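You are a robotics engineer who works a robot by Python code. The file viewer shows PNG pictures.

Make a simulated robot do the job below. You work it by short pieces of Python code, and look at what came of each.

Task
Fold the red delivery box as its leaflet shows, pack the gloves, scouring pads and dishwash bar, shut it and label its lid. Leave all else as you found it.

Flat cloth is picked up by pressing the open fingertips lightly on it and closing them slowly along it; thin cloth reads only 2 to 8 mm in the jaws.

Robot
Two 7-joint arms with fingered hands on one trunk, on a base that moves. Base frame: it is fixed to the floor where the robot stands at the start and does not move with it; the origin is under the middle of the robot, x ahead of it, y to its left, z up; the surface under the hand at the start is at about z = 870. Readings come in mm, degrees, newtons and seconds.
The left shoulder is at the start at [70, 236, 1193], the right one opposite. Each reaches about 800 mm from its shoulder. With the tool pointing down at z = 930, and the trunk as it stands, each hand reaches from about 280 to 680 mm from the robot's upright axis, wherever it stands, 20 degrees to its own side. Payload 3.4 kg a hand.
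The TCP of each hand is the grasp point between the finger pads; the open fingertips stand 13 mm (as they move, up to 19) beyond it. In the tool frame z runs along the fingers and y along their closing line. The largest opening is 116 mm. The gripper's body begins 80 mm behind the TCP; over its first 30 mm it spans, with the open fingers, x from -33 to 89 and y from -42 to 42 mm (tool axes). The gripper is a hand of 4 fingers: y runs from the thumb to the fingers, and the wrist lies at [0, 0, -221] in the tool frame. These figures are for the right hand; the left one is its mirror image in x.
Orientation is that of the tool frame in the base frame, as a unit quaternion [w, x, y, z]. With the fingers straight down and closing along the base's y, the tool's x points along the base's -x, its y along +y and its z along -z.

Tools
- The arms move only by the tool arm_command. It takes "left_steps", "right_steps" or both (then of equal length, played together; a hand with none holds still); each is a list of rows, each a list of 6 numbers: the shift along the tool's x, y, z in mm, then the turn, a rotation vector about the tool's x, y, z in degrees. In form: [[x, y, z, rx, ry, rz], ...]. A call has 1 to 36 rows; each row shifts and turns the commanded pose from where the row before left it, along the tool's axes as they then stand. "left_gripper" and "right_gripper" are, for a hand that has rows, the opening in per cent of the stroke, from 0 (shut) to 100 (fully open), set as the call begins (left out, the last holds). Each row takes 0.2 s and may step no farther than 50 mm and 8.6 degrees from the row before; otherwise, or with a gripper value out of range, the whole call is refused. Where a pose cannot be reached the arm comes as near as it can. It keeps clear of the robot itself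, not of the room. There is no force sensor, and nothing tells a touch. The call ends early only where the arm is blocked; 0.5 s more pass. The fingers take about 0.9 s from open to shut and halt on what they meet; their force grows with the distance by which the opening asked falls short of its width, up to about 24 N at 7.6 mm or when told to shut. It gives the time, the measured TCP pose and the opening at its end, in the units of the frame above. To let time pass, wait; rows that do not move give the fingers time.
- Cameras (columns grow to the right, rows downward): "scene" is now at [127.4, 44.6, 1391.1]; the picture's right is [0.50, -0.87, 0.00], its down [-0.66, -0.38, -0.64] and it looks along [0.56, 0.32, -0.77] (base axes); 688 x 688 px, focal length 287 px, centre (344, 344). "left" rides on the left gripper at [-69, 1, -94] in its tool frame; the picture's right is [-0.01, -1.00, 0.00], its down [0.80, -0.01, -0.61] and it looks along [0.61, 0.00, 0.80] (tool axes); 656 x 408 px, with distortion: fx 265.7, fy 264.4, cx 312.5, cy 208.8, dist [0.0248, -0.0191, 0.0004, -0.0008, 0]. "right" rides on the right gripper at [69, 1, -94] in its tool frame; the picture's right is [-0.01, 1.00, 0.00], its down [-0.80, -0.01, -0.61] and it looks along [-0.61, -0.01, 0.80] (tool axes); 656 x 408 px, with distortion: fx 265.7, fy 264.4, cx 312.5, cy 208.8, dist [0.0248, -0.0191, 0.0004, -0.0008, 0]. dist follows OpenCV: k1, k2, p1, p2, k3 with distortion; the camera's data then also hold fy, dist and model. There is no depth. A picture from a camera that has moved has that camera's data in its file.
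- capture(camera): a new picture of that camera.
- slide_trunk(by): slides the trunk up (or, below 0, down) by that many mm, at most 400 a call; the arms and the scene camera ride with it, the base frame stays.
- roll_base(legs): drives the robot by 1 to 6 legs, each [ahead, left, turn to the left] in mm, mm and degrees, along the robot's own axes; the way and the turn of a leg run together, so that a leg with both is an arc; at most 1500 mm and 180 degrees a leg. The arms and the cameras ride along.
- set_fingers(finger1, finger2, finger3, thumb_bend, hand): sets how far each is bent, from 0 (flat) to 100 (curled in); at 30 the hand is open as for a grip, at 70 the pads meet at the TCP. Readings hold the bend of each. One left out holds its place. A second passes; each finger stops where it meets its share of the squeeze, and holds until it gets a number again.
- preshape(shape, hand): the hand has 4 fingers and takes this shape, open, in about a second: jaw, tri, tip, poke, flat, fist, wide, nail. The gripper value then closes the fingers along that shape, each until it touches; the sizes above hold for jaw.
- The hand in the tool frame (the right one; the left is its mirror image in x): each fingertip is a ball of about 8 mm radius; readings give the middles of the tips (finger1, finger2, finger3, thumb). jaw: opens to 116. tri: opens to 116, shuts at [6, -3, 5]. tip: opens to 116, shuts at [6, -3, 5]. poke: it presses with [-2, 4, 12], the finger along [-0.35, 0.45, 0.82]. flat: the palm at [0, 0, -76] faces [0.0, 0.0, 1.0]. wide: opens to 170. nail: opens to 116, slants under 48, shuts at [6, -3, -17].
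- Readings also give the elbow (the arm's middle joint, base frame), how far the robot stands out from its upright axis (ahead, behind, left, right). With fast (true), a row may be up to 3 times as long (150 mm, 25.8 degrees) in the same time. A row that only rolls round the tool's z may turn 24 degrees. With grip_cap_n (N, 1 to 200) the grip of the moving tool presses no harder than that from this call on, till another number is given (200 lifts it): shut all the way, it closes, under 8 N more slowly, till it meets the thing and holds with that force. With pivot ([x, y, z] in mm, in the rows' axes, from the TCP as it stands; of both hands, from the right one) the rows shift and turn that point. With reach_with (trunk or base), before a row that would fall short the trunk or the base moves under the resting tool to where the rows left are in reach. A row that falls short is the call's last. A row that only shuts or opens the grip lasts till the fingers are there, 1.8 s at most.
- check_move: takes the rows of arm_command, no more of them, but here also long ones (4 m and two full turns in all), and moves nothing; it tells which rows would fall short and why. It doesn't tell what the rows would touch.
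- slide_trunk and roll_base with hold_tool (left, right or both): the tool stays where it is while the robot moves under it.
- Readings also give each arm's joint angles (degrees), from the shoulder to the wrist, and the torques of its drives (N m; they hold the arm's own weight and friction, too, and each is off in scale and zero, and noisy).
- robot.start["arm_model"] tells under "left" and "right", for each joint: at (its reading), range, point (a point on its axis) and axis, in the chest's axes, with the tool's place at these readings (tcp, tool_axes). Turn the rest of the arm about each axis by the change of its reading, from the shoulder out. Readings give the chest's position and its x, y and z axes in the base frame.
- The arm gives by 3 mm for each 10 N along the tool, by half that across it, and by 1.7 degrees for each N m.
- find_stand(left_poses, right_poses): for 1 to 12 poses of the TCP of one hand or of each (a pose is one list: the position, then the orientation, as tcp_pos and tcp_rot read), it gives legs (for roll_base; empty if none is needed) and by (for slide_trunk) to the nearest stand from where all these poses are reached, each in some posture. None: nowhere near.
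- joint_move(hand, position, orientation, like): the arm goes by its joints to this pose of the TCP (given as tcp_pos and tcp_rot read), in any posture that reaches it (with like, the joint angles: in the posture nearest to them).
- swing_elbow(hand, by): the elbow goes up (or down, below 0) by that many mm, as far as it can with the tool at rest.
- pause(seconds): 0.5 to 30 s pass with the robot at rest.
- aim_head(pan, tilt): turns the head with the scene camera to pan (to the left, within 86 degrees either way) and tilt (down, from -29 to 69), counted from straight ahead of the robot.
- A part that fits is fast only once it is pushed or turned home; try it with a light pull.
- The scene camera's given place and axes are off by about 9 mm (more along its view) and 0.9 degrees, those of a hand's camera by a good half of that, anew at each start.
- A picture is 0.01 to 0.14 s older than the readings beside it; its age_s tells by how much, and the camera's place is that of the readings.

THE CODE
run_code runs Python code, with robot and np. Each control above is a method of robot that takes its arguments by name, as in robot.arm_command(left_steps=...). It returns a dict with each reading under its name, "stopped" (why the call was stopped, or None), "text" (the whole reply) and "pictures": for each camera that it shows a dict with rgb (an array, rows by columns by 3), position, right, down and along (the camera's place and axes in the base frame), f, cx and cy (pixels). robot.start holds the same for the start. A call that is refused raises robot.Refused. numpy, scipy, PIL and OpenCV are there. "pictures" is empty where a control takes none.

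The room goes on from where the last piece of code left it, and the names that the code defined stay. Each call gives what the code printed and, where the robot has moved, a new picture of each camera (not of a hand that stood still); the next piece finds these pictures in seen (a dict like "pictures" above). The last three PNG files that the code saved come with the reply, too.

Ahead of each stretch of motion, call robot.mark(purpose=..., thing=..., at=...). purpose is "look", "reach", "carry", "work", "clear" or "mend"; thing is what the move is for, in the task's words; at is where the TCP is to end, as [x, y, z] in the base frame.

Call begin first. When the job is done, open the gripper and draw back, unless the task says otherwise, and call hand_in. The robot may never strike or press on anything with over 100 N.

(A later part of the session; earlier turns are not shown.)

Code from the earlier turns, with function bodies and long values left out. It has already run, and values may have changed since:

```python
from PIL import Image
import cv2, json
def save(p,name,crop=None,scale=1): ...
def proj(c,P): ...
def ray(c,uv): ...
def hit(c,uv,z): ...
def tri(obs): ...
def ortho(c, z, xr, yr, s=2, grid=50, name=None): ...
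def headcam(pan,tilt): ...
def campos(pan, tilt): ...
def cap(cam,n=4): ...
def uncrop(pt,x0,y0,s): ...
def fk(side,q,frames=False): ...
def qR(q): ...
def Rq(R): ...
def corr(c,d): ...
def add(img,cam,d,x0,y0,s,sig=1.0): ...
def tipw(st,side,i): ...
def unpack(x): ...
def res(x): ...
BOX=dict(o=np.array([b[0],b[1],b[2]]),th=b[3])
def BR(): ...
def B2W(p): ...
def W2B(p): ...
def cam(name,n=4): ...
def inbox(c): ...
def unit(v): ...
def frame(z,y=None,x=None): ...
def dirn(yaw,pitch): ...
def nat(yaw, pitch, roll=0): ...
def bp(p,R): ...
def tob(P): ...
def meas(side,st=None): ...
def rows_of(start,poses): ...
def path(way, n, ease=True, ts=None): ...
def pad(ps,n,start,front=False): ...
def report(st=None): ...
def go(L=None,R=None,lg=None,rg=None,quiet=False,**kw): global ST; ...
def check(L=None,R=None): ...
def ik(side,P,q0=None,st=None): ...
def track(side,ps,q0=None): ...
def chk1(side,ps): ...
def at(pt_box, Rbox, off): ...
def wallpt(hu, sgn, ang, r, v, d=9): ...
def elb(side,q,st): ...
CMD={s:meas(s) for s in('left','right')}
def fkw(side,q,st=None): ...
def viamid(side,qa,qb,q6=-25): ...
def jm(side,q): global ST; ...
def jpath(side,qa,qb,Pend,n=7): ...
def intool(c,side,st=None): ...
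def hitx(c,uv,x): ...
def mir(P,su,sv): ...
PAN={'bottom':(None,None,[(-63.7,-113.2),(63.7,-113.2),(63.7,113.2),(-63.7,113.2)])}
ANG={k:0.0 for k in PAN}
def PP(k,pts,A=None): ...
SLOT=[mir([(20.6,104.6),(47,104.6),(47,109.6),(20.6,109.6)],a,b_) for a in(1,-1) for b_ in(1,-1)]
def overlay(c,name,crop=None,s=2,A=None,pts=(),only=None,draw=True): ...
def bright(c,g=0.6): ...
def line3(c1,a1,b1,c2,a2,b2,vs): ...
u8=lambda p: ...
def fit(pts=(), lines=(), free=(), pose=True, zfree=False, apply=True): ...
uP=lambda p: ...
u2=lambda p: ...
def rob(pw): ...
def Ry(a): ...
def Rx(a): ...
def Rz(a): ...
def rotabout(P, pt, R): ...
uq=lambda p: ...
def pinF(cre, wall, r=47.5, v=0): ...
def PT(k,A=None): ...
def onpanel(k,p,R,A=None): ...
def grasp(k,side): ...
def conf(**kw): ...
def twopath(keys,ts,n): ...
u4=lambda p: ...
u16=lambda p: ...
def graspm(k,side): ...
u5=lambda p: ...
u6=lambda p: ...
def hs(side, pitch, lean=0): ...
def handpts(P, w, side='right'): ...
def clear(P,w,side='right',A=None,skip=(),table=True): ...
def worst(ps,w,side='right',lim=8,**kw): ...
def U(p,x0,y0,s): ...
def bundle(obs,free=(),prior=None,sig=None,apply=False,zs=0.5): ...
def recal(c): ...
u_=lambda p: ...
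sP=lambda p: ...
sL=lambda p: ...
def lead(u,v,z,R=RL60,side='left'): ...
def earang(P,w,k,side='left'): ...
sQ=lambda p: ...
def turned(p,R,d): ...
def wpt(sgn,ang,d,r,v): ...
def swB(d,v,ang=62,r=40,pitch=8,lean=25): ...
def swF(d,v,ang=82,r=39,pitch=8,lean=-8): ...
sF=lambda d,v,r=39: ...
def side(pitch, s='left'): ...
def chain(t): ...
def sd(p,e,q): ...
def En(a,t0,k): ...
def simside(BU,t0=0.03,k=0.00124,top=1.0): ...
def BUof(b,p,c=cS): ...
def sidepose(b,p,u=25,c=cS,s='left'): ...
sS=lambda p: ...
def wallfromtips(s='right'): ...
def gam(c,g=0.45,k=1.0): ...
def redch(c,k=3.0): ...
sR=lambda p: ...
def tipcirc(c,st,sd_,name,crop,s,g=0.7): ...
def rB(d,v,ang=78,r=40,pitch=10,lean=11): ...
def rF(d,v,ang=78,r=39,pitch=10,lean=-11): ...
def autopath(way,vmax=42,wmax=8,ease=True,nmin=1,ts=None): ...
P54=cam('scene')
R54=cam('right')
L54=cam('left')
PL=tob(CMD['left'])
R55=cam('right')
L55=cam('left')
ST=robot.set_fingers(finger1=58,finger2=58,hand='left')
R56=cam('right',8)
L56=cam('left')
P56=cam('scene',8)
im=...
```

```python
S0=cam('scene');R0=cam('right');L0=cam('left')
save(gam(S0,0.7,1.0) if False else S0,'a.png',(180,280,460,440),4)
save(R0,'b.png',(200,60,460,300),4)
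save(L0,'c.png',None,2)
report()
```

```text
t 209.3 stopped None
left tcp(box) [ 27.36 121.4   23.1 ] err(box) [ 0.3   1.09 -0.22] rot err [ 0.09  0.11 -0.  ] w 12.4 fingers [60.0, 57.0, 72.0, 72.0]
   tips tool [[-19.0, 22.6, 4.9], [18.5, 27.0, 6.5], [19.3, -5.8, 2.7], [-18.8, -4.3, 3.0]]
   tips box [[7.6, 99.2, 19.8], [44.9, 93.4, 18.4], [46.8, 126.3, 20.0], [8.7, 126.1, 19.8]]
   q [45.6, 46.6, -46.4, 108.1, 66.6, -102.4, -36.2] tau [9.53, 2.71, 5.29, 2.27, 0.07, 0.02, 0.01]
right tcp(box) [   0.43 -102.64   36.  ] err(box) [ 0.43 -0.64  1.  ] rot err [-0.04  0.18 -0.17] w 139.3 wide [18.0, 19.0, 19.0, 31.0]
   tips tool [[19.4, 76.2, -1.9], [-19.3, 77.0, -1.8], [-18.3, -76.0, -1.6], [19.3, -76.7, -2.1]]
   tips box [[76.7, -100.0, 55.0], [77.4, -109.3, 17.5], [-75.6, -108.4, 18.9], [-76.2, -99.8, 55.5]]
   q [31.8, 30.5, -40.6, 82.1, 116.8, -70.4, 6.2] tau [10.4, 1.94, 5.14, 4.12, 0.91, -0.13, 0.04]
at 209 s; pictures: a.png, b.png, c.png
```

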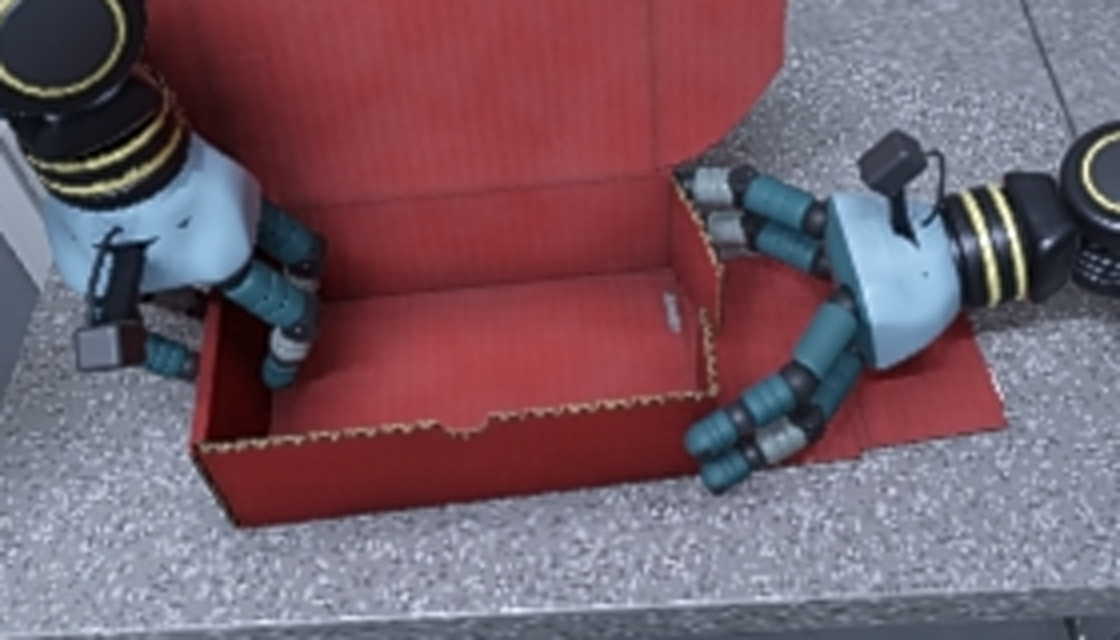

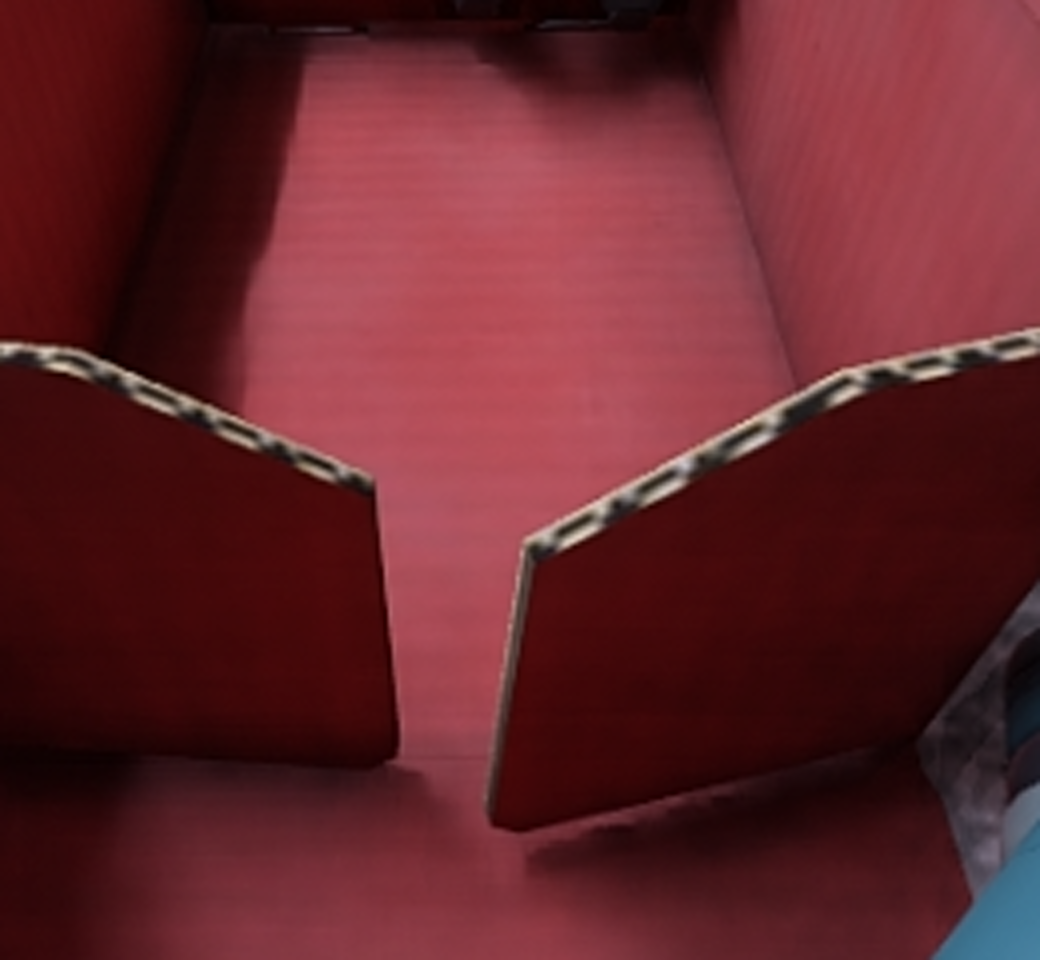

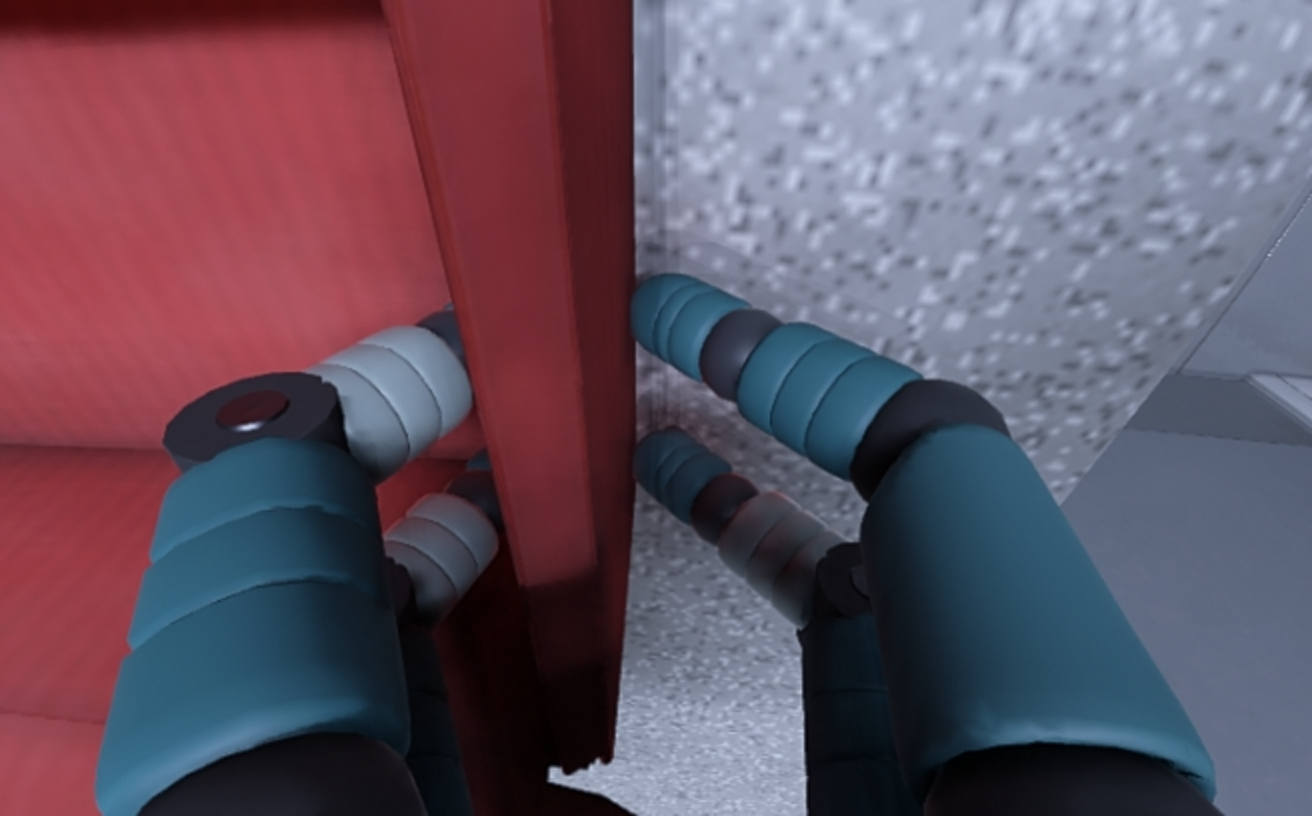

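```python
for k in ['earBR','earFR','outR','stripR','inR','front','back','lid','wingR','tuck']: print(k,np.round(PAN[k][2],1).tolist())
print(SLOT)
overlay(S0,'a.png',(200,300,440,420),5,only=['bottom','front','back','earFR','earBR','outR','inR','outL'])
overlay(R0,'b.png',None,2,only=['bottom','front','back','earFR','earBR','outR','inR','inL'])
save(gam(R0,0.6,1.3),'c.png',(240,20,400,90),8)
```

```text
earBR [[68.0, -110.0], [135.0, -110.0], [133.0, -144.0], [119.5, -170.0], [70.0, -170.0], [68.0, -167.0]]
earFR [[-68.0, -110.0], [-135.0, -110.0], [-133.0, -144.0], [-119.5, -170.0], [-70.0, -170.0], [-68.0, -167.0]]
outR [[-65.3, -113.2], [65.3, -113.2], [65.3, -187.0], [-65.3, -187.0]]
stripR [[-61.3, -187.0], [61.3, -187.0], [61.3, -193.5], [-61.3, -193.5]]
inR [[-61.0, -193.5], [61.0, -193.5], [58.0, -264.4], [45.0, -264.4], [44.0, -268.0], [23.0, -268.0], [22.0, -264.4], [-22.0, -264.4], [-23.0, -268.0], [-44.0, -268.0], [-45.0, -264.4], [-58.0, -264.4]]
front [[-63.7, -110.0], [-137.2, -110.0], [-137.2, -11.0], [-129.5, -8.0], [-126.0, 0.0], [-129.5, 8.0], [-137.2, 11.0], [-137.2, 110.0], [-63.7, 110.0]]
back [[63.7, -110.0], [137.2, -110.0], [137.2, 110.0], [63.7, 110.0]]
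lid [[137.2, -102.5], [262.0, -102.5], [262.0, 102.5], [137.2, 102.5]]
wingR [[139.5, -102.5], [142.0, -115.0], [150.0, -130.0], [167.0, -149.0], [193.0, -166.0], [232.0, -166.0], [253.0, -102.5]]
tuck [[262, -98], [312, -96], [323, -90], [328, -78], [328, 78], [323, 90], [312, 96], [262, 98]]
[[(20.6, 104.6), (47, 104.6), (47, 109.6), (20.6, 109.6)], [(20.6, -104.6), (47, -104.6), (47, -109.6), (20.6, -109.6)], [(-20.6, 104.6), (-47, 104.6), (-47, 109.6), (-20.6, 109.6)], [(-20.6, -104.6), (-47, -104.6), (-47, -109.6), (-20.6, -109.6)]]
at 209 s; pictures: a.png, b.png, c.png
```

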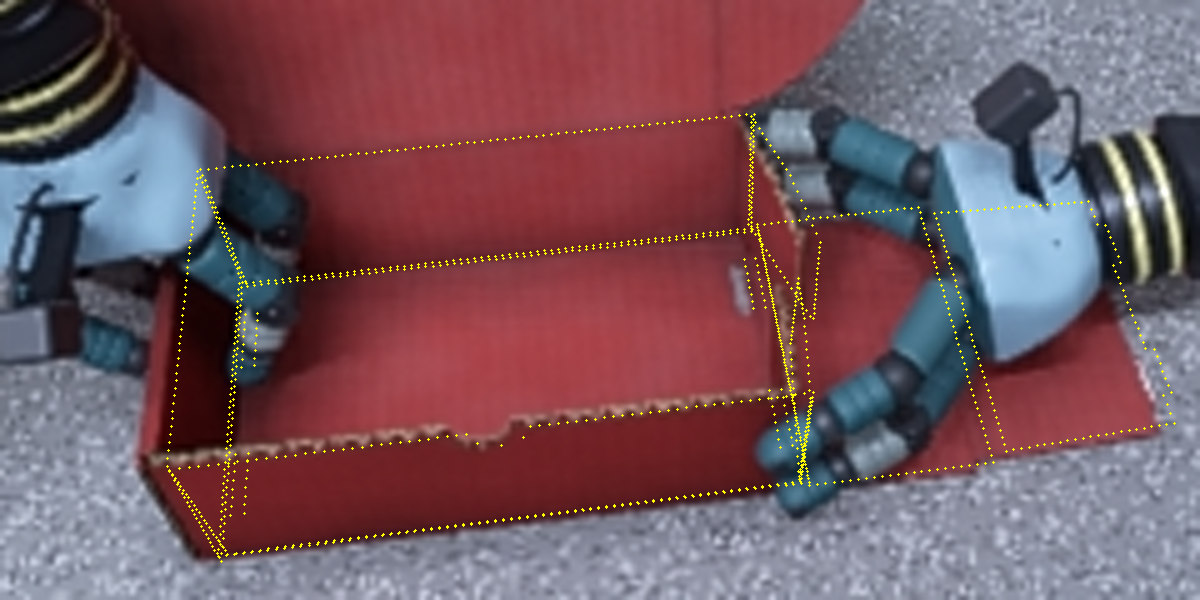

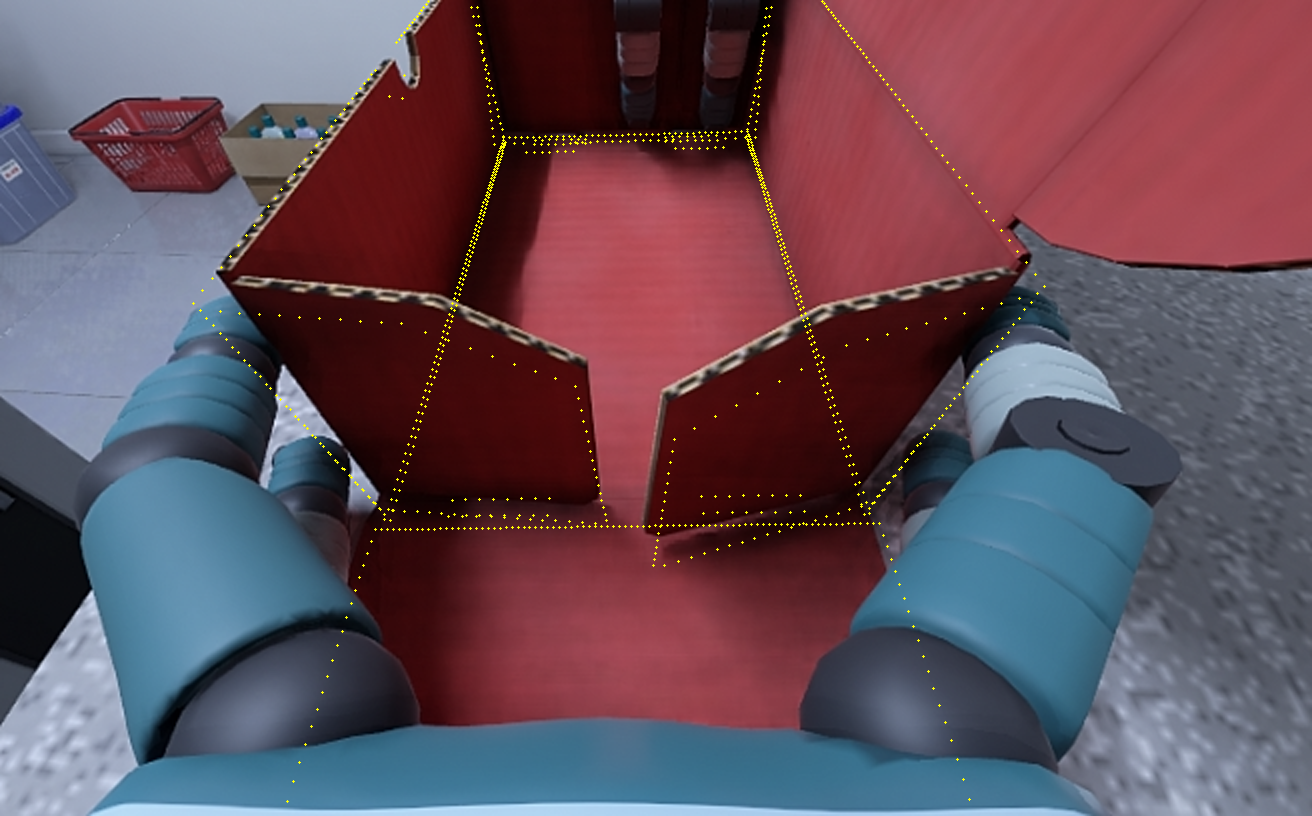

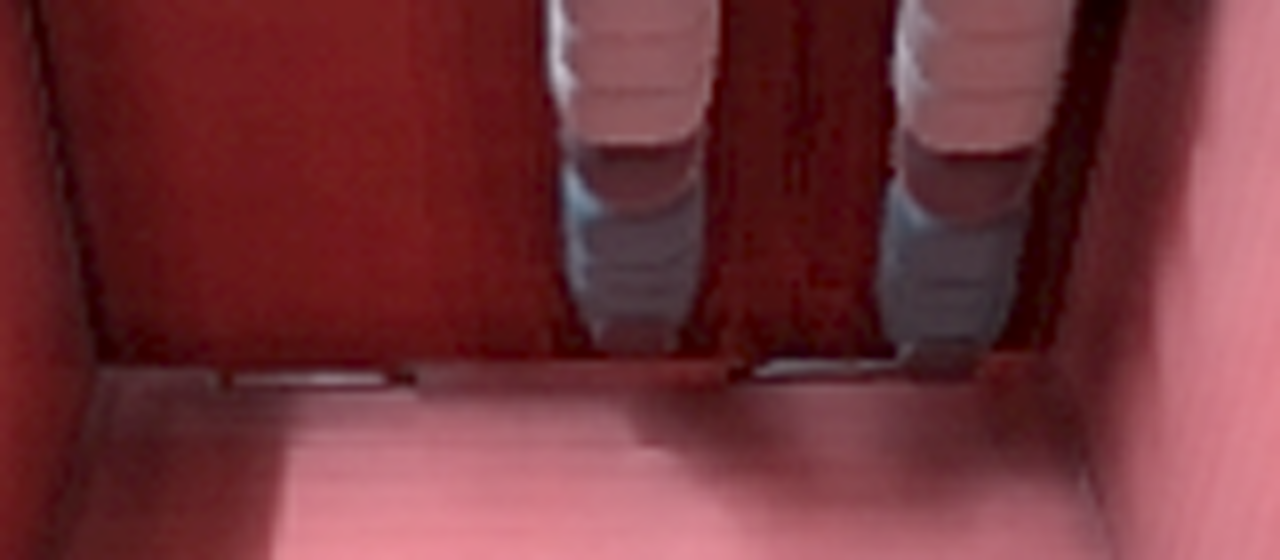

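```python
h=lambda x,y:np.array([(x+0.5)/2-0.5,(y+0.5)/2-0.5])
sc=lambda x,y:np.array([(x+0.5)/5-0.5+200,(y+0.5)/5-0.5+300])
pts=[(R0,'earFR',(-119.5,-170,-1),h(587,362)),(R0,'earFR',(-70,-170,-1),h(600,497)),(R0,'earFR',(-133,-144,-1),h(438,297)),(R0,'earFR',(-135,-110,-1),h(236,281)),
(R0,'earBR',(119.5,-170,-1),h(665,394)),(R0,'earBR',(70,-170,-1),h(647,530)),(R0,'earBR',(133,-144,-1),h(822,312)),(R0,'earBR',(135,-110,-1),h(1010,270)),(R0,'front',(-137.2,-110,-1),h(222,270)),(R0,'front',(-137.2,-11,-1),h(388,60)),
(S0,'front',(-137.2,110,-1),sc(150,460)),(S0,'front',(-126,0,-1),sc(485,440)),(S0,'bottom',(33.8,-107.1,0),sc(740,288)),(S0,'inR',(-58,-264.4,0),sc(1157,432))]
fit(pts,lines=[(R0,'bottom',(0,-113.2),(10,-113.2),h(625,499))],free=['front','back','earFR','earBR'])
overlay(S0,'a.png',(200,300,440,420),5,only=['bottom','front','back','earFR','earBR','outR','inR','outL'])
overlay(R0,'b.png',None,2,only=['bottom','front','back','earFR','earBR','outR','inR','inL'])
report()
```

```text
shift(box) [-0.84  7.9  -0.  ] turn -0.38 {'front': np.float64(90.1), 'back': np.float64(86.9), 'earFR': np.float64(85.2), 'earBR': np.float64(74.1)}
 res [ 0.7  0.   1.6 -0.7 -3.6  1.  -1.1  0.2 -2.7  1.2 -1.7 -0.   0.7 -0.9  0.4 -0.6  2.   0.4  1.2 -0.9 -1.1  1.  -1.5  0.7 -0.5 -0.1 -0.1 -0.3 -0.1]
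{'o': array([555.94, 435.24, 870.2 ]), 'th': np.float64(-5.315706410739291)}
t 209.3 stopped None
left tcp(box) [ 27.45 113.69  23.1 ] err(box) [ 0.29  1.09 -0.22] rot err [ 0.09  0.11 -0.  ] w 12.4 fingers [60.0, 57.0, 72.0, 72.0]
   tips tool [[-19.0, 22.6, 4.9], [18.5, 27.0, 6.5], [19.3, -5.8, 2.7], [-18.8, -4.3, 3.0]]
   tips box [[7.8, 91.3, 19.8], [45.2, 85.8, 18.4], [46.9, 118.8, 20.0], [8.8, 118.3, 19.8]]
   q [45.6, 46.6, -46.4, 108.1, 66.6, -102.4, -36.2] tau [9.53, 2.71, 5.29, 2.27, 0.07, 0.02, 0.01]
right tcp(box) [   2.01 -110.53   36.  ] err(box) [ 0.44 -0.64  1.  ] rot err [-0.05  0.18 -0.17] w 139.3 wide [18.0, 19.0, 19.0, 31.0]
   tips tool [[19.4, 76.2, -1.9], [-19.3, 77.0, -1.8], [-18.3, -76.0, -1.6], [19.3, -76.7, -2.1]]
   tips box [[78.3, -107.4, 55.0], [79.0, -116.7, 17.5], [-74.0, -116.8, 18.9], [-74.6, -108.2, 55.5]]
   q [31.8, 30.5, -40.6, 82.1, 116.8, -70.4, 6.2] tau [10.4, 1.94, 5.14, 4.12, 0.91, -0.13, 0.04]
at 209 s; pictures: a.png, b.png
```

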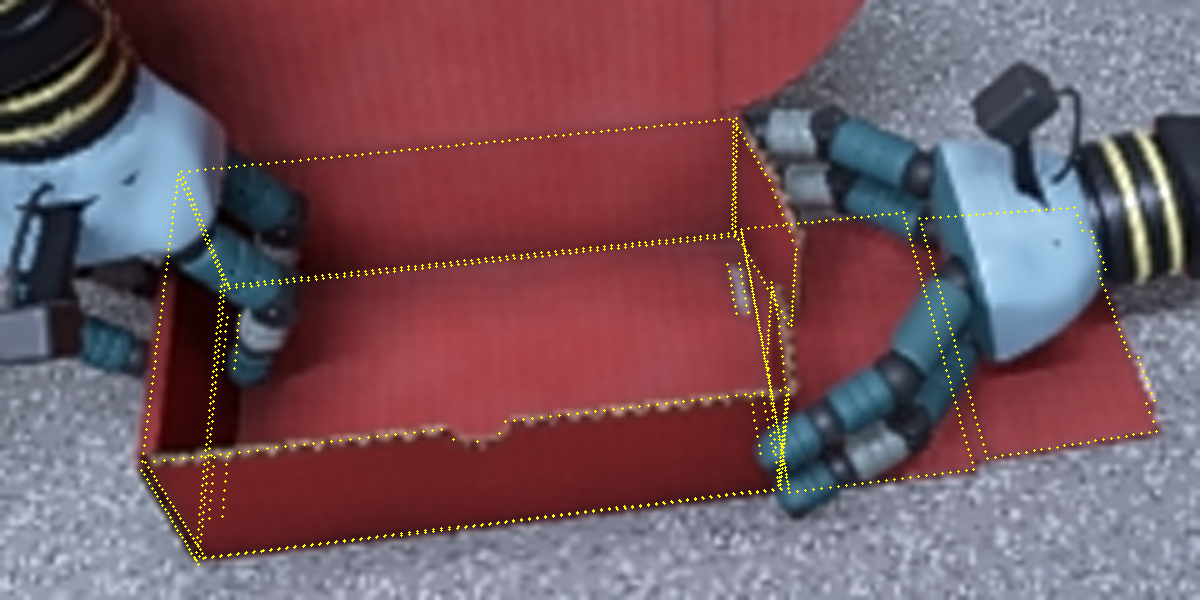

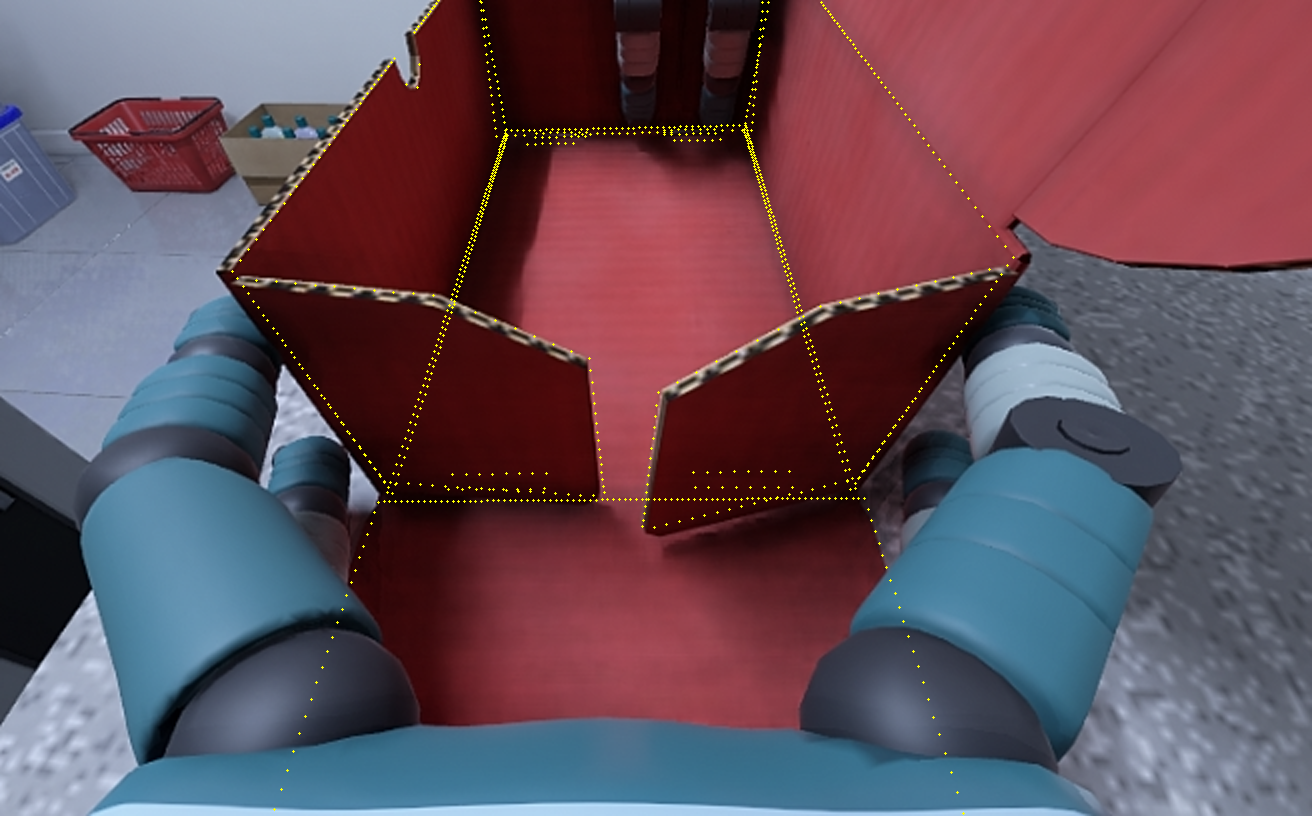

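```python
BOX['o']=BOX['o']-2.0*BR()[:,1]
np.set_printoptions(precision=1,suppress=True,linewidth=170)
Lup=bp([8,111,102],side(90,'left'))
way=[CMD['left'],bp([24,113,80],side(88,'left')),Lup]
print(track('left',autopath(way))[-1])
way=[Lup,bp([4,135,108],side(80,'left')),bp([0,175,70],hs('left',40)),bp([0,150,42],hs('left',18)),bp([0,96,38],hs('left',14))]
ps=autopath(way);print(len(ps));print(track('left',ps)[::2])
```

```text
[ 99.4  54.9 -97.2 112.5  95.2 -88.3 -24.4   0. ]
19
[[ 82.2  58.5 -77.1 114.   90.3 -94.5 -26.6   0. ]
 [ 90.6  68.2 -87.  114.  100.9 -84.2 -29.6   0. ]
 [ 88.2  71.4 -86.2 110.4 107.5 -82.6 -23.2   0. ]
 [ 81.9  74.6 -81.8 107.6 113.1 -80.6 -16.2   0. ]
 [ 72.6  77.8 -75.1 105.8 118.3 -77.4  -9.    0. ]
 [ 60.5  80.9 -66.5 105.1 123.6 -72.5  -1.7   0. ]
 [ 45.5  84.2 -56.1 105.7 129.6 -65.6   5.    0. ]
 [ 14.8  83.5 -31.2 103.5 138.8 -60.9   1.9   0. ]
 [ -3.2  50.1   0.4  95.  121.7 -78.8   4.    0. ]
 [ -0.8  40.2  -1.4  97.1 115.1 -77.3   7.1   0. ]]
at 209 s; pictures: none, as the robot has not moved
```

```python
robot.mark(purpose='reach',thing='top of the left inner wall',at=B2W([8,110,100]).tolist())
Lup=bp([8,110,100],side(90,'left'))
ps=autopath([CMD['left'],bp([22,110,70],side(88,'left')),Lup])
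print(chk1('left',ps))
go(L=[CMD['left']]+ps,lg=27)
S1=cam('scene');R1=cam('right');L1=cam('left')
save(S1,'a.png',(180,280,460,440),4)
save(gam(R1,0.6,1.3),'b.png',(220,0,420,90),6)
overlay(L1,'c.png',None,2,only=['outL','stripL','inL','front','back'],A=dict(ANG,outL=90,stripL=90,inL=90))
```

```text
every row is in reach
t 211.8 stopped None
left tcp(box) [  9.1 113.2  99.4] err(box) [ 1.1  3.2 -0.6] rot err [ 0.1 -0.2  0. ] w 46.8 wide [54.0, 54.0, 54.0, 54.0]
   tips tool [[-18.2, 30.7, 5.7], [19.1, 31.4, 4.8], [19.3, -30.2, 4.4], [-19.5, -30.8, 3.5]]
   tips box [[-9.1, 82.5, 93.6], [28.2, 81.8, 94.6], [28.4, 143.4, 95.1], [-10.4, 144.0, 95.9]]
   q [64.1, 49.9, -56.6, 113.3, 79.1, -108.0, -24.9] tau [10.04, 1.1, 5.4, 0.61, 0.11, -0.07, 0.03]
right tcp(box) [   2.1 -108.3   35.9] err(box) [ 0.5 -0.4  0.9] rot err [-0.   0.2 -0.2] w 140.9 wide [18.0, 19.0, 19.0, 32.0]
   tips tool [[19.4, 76.2, -1.9], [-19.3, 77.0, -1.8], [-18.3, -76.0, -1.6], [19.3, -76.7, -2.1]]
   tips box [[78.3, -105.2, 54.9], [79.1, -114.5, 17.4], [-73.9, -114.6, 18.8], [-74.6, -106.0, 55.4]]
   q [31.8, 30.5, -40.6, 82.1, 116.9, -70.4, 6.2] tau [10.8, 2.76, 5.07, 4.57, 0.86, -0.08, 0.08]
at 212 s; pictures: scene, left, a.png, b.png, c.png
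```

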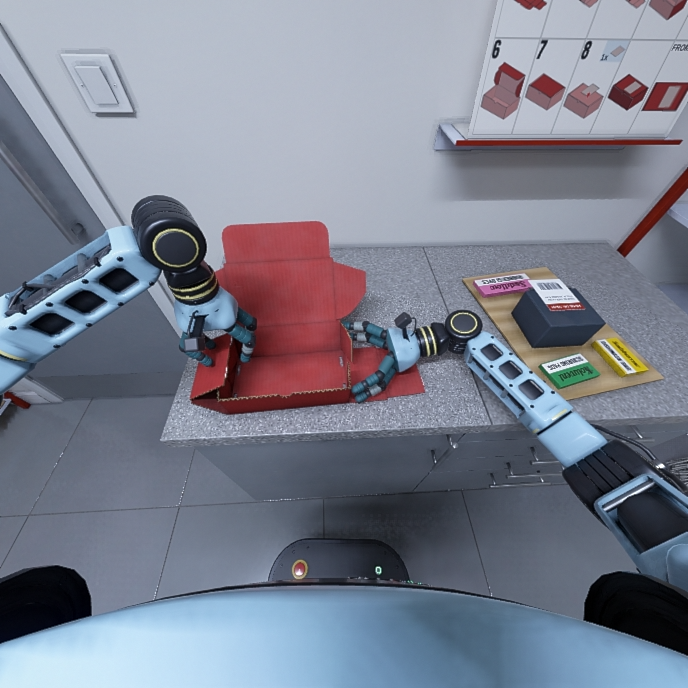

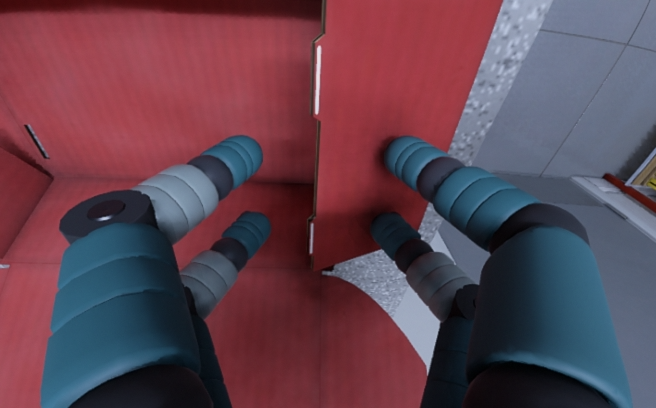

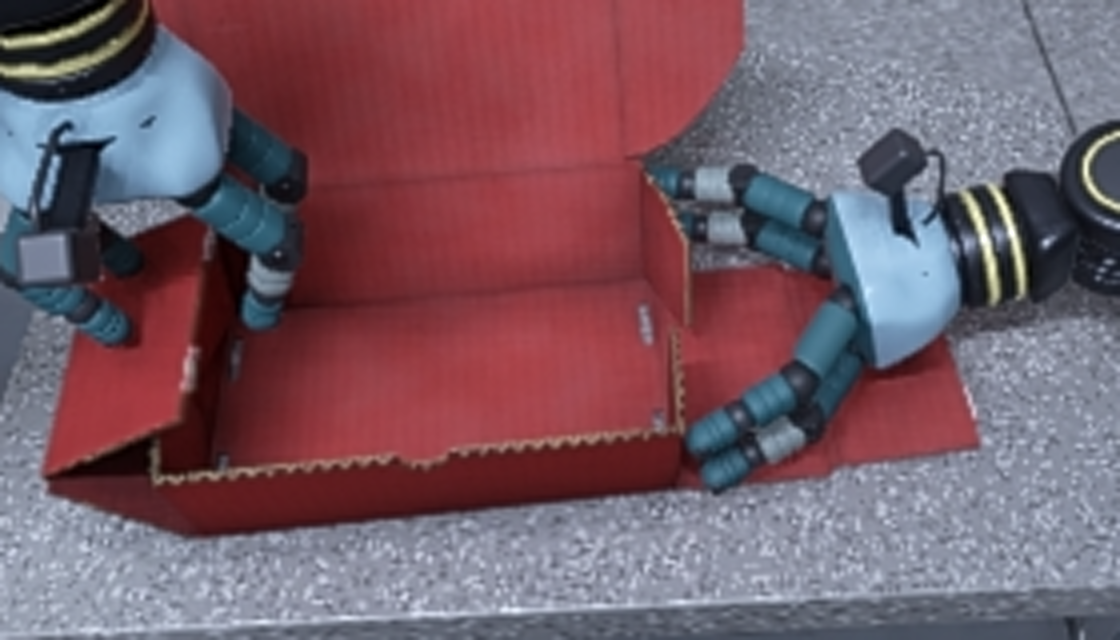

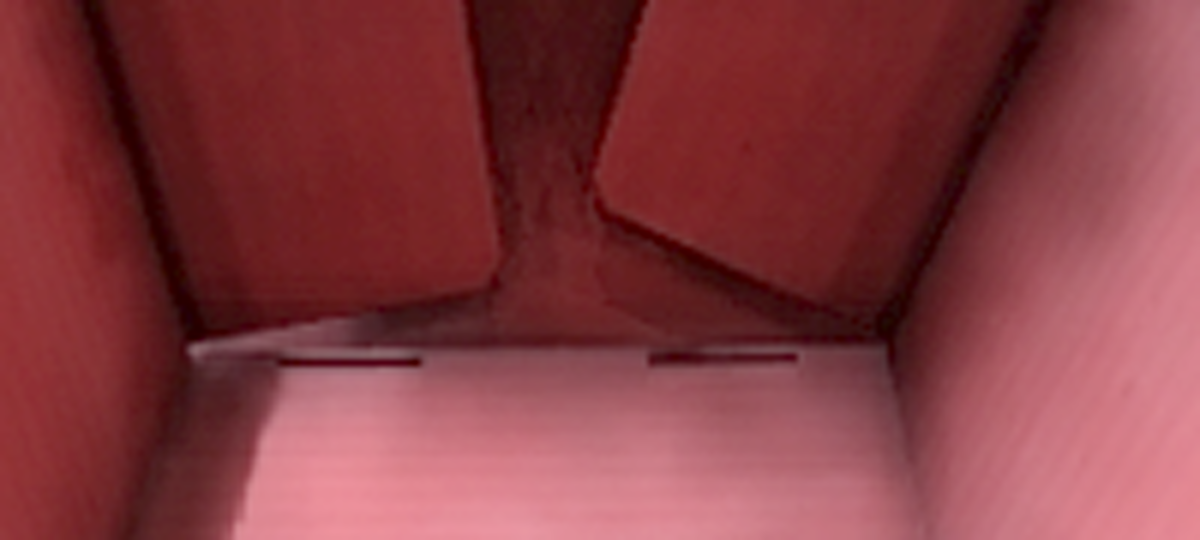

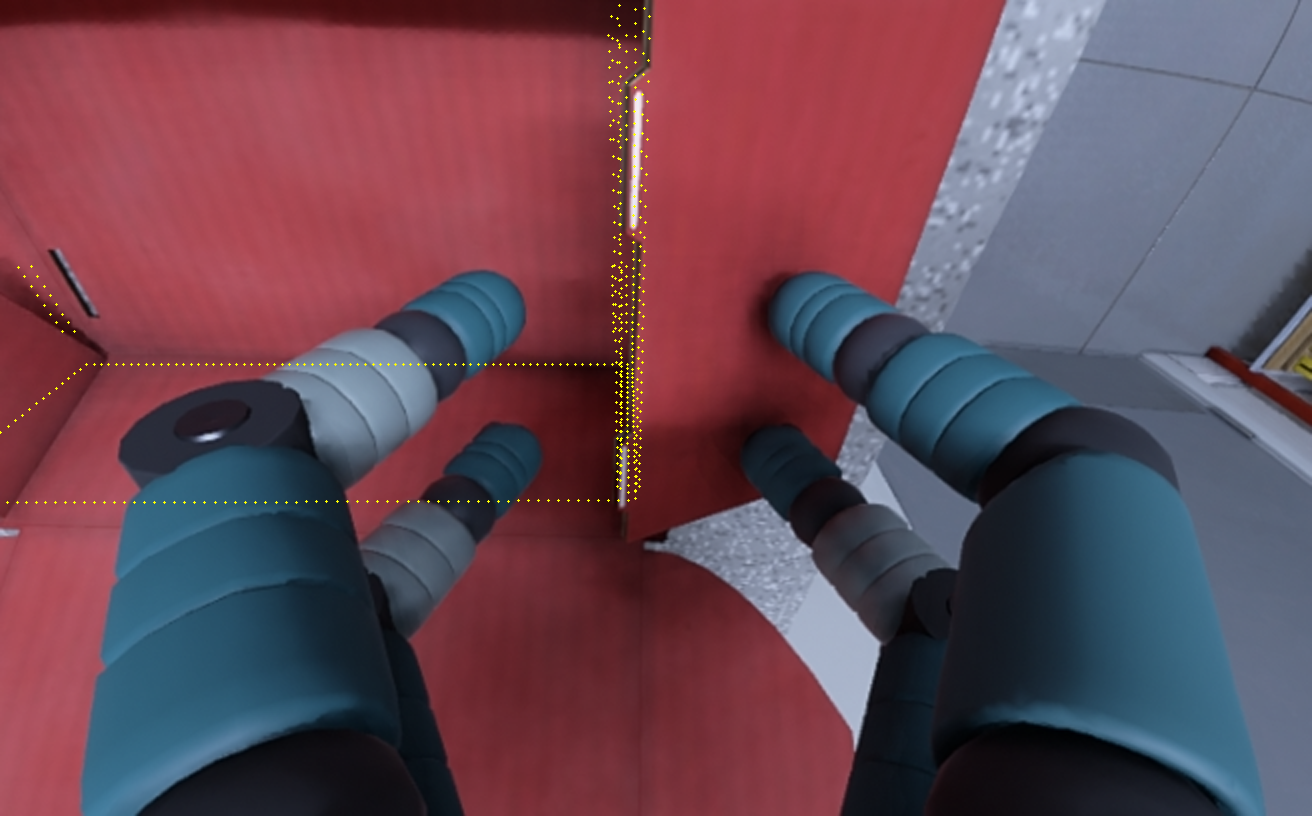

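```python
s4=lambda x,y:np.array([(x+0.5)/4-0.5+180,(y+0.5)/4-0.5+280])
ANG.update(outL=55,stripL=45,inL=55,front=78,back=65)
pts=[(S1,'front',(-137.2,110,-1),s4(157,483)),(S1,'front',(-137.2,-110,-1),s4(680,432)),(S1,'front',(-126,0,-1),s4(422,465)),
(S1,'back',(137.2,-110,0),s4(640,160)),(S1,'bottom',(63.7,-110,0),s4(640,283)),(S1,'bottom',(33.8,-107.1,0),s4(646,325)),(S1,'inR',(-58,-264.4,0),s4(978,445)),
(S1,'outL',(-65.3,187,-1),s4(47,485)),(S1,'inL',(-58,264.4,-1),s4(180,420)),(S1,'inL',(-33.5,266.3,-2),s4(190,368)),(S1,'inL',(33.5,266.3,-2),s4(207,245)),(S1,'bottom',(33.8,107.1,0),s4(236,358)),
(L1,'inL',(-33.5,266.3,-2),h(635,166)),(L1,'inL',(58,264.4,-1),h(627,541)),(L1,'bottom',(33.8,-107.1,0),h(75,284)),(L1,'bottom',(63.7,-110,0),h(105,355))]
fit(pts,free=['front','back','outL','stripL','inL'])
overlay(S1,'a.png',(180,300,440,420),5)
overlay(R1,'b.png',None,2)
overlay(L1,'c.png',None,2)
report()
```

```text
shift(box) [-3. 16.  0.] turn -1.71 {'front': np.float64(81.2), 'back': np.float64(69.8), 'outL': np.float64(51.1), 'stripL': np.float64(53.5), 'inL': np.float64(48.2)}
 res [-1.1 -0.5  0.1  0.3  0.7  0.1  0.7 -0.1  1.8 -1.6  0.4 -0.9  0.9  0.5  0.5  0.7 -0.5 -1.7 -0.4 -1.9  0.6 -2.1  0.6 -0.7  0.4 -0.4 -0.8 -0.5  0.4  0.1  3.3 -0.5]
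{'o': array([554.3, 449.5, 870.2]), 'th': np.float64(-7.021161715461973)}
t 211.8 stopped None
left tcp(box) [ 9.2 97.5 99.4] err(box) [ 1.   3.2 -0.6] rot err [ 0.1 -0.2  0. ] w 46.8 wide [54.0, 54.0, 54.0, 54.0]
   tips tool [[-18.2, 30.7, 5.7], [19.1, 31.4, 4.8], [19.3, -30.2, 4.4], [-19.5, -30.8, 3.5]]
   tips box [[-8.1, 66.2, 93.6], [29.2, 66.7, 94.6], [27.6, 128.3, 95.1], [-11.2, 127.7, 95.9]]
   q [64.1, 49.9, -56.6, 113.3, 79.1, -108.0, -24.9] tau [10.04, 1.1, 5.4, 0.61, 0.11, -0.07, 0.03]
right tcp(box) [   8.8 -124.1   35.9] err(box) [ 0.5 -0.4  0.9] rot err [-0.1  0.2 -0.2] w 140.9 wide [18.0, 19.0, 19.0, 32.0]
   tips tool [[19.4, 76.2, -1.9], [-19.3, 77.0, -1.8], [-18.3, -76.0, -1.6], [19.3, -76.7, -2.1]]
   tips box [[84.9, -118.7, 54.9], [85.9, -128.0, 17.4], [-67.0, -132.7, 18.8], [-67.9, -124.1, 55.4]]
   q [31.8, 30.5, -40.6, 82.1, 116.9, -70.4, 6.2] tau [10.8, 2.76, 5.07, 4.57, 0.86, -0.08, 0.08]
at 212 s; pictures: a.png, b.png, c.png
```

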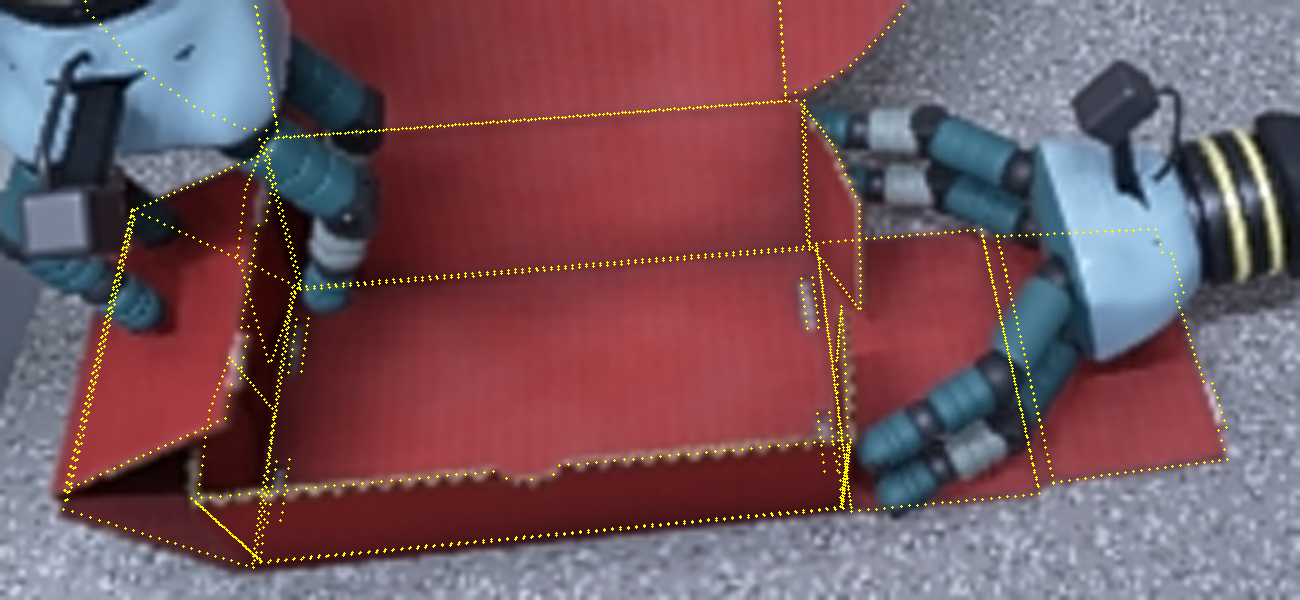

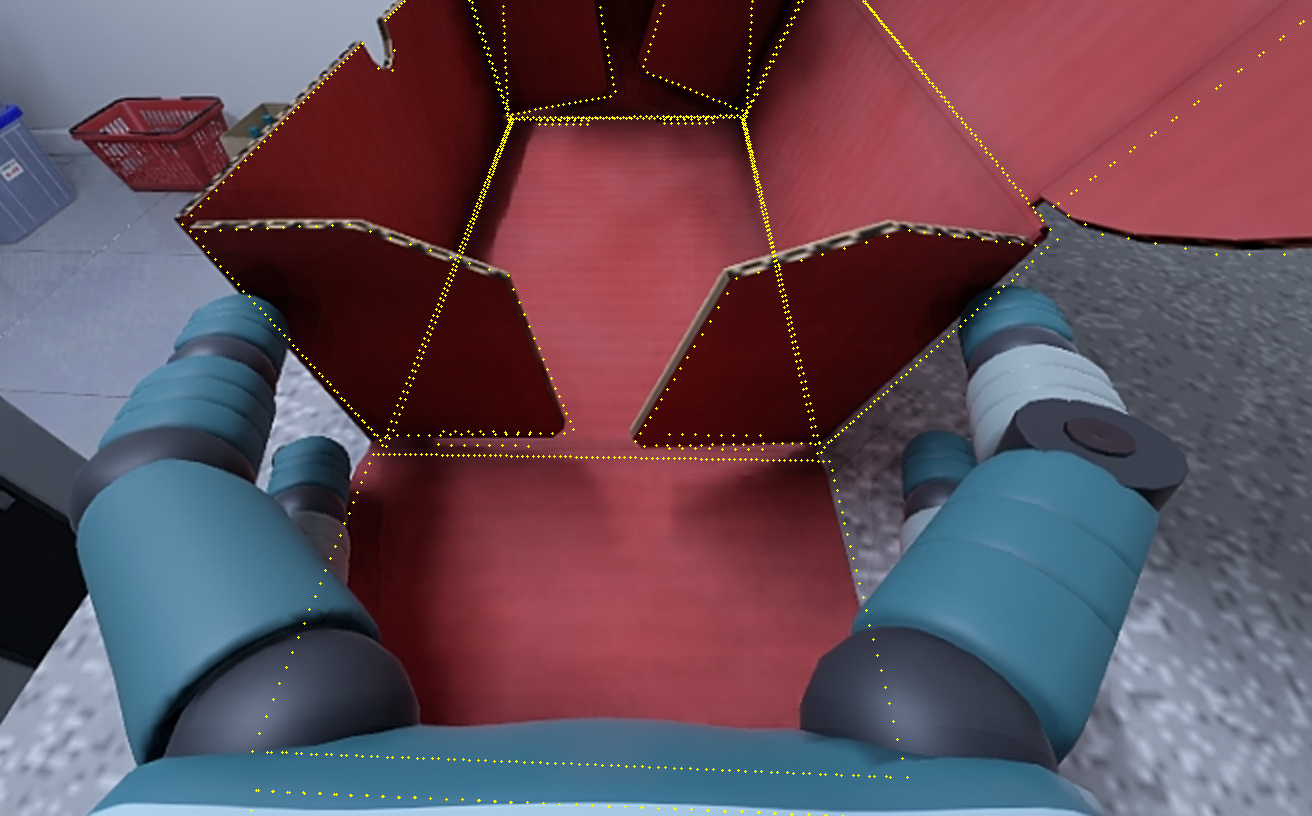

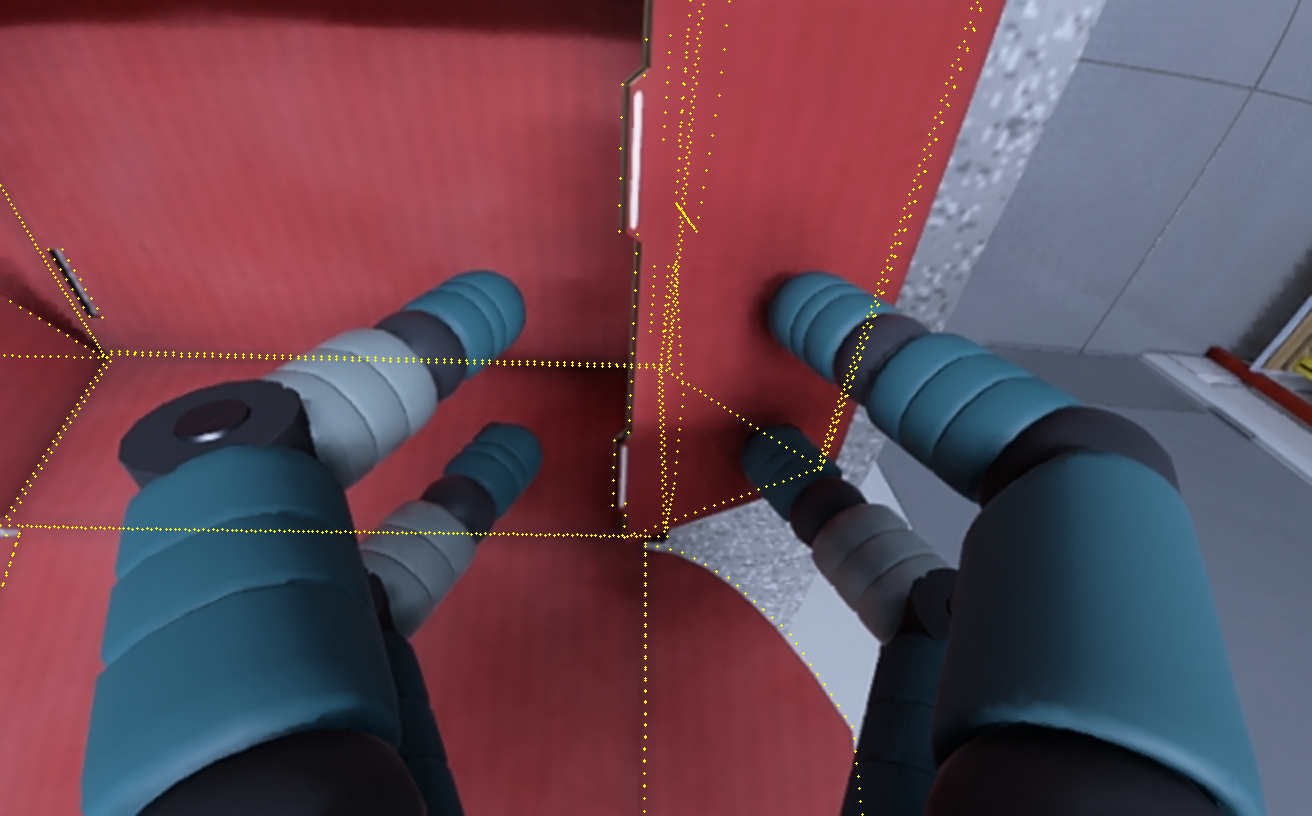

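```python
P=meas('right',ST)
def intool(c,px,x,P=P):
    o=P[1].T@(c['position']-P[0]);d=P[1].T@ray(c,px);t=(x-o[0])/d[0];return o+t*d
for nm,px,x in [('tip up back',(1015,335),19),('dip joint',(1030,362),19),('knuckle disk',(1100,437),31),('prox start',(1060,520),19),('base back',(930,740),19),('tip up front',(235,340),19),('knuckle front',(170,500),19),('base front',(275,740),19)]:
    print(nm,intool(R1,h(*px),x))
o=P[1].T@(R1['position']-P[0]);print('cam',o)
for px in [(620,718),(620,803)]:
    d=P[1].T@ray(R1,h(*px));print(d/np.abs(d[0]),[ (o+d*(z-o[2])/d[2]).round(1) for z in(-76,-80,-85)])
PL=meas('left',ST)
for nm,px,x in [('L tip',(485,312),-19),('L knuckle disk',(212,422),-31),('L base',(230,830),-19)]:
    print(nm,intool(L1,h(*px),x,PL))
save(S1,'a.png',(345,305,445,405),10)
save(S1,'b.png',(165,265,265,385),9)
```

```text
tip up back [19.  74.3 -4.4]
dip joint [ 19.   71.4 -14. ]
knuckle disk [ 31.   53.5 -48.8]
prox start [ 19.   54.  -50.1]
base back [ 19.   27.7 -74.6]
tip up front [ 19.  -75.6  -2.1]
knuckle front [ 19.  -58.4 -45.5]
base front [ 19.  -28.9 -74.6]
cam [ 69.2   2.9 -94.3]
[-1.  -0.   0.4] [array([ 26.3,   1.4, -76. ]), array([ 35.7,   1.7, -80. ]), array([ 47.4,   2.1, -85. ])]
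[-1.  -0.   0.3] [array([  8.1,   0.9, -76. ]), array([ 21.5,   1.4, -80. ]), array([ 38.1,   1.9, -85. ])]
L tip [-19.   29.2   0. ]
L knuckle disk [-31.   42.7 -47.7]
L base [-19.   30.  -75.8]
at 212 s; pictures: a.png, b.png
```

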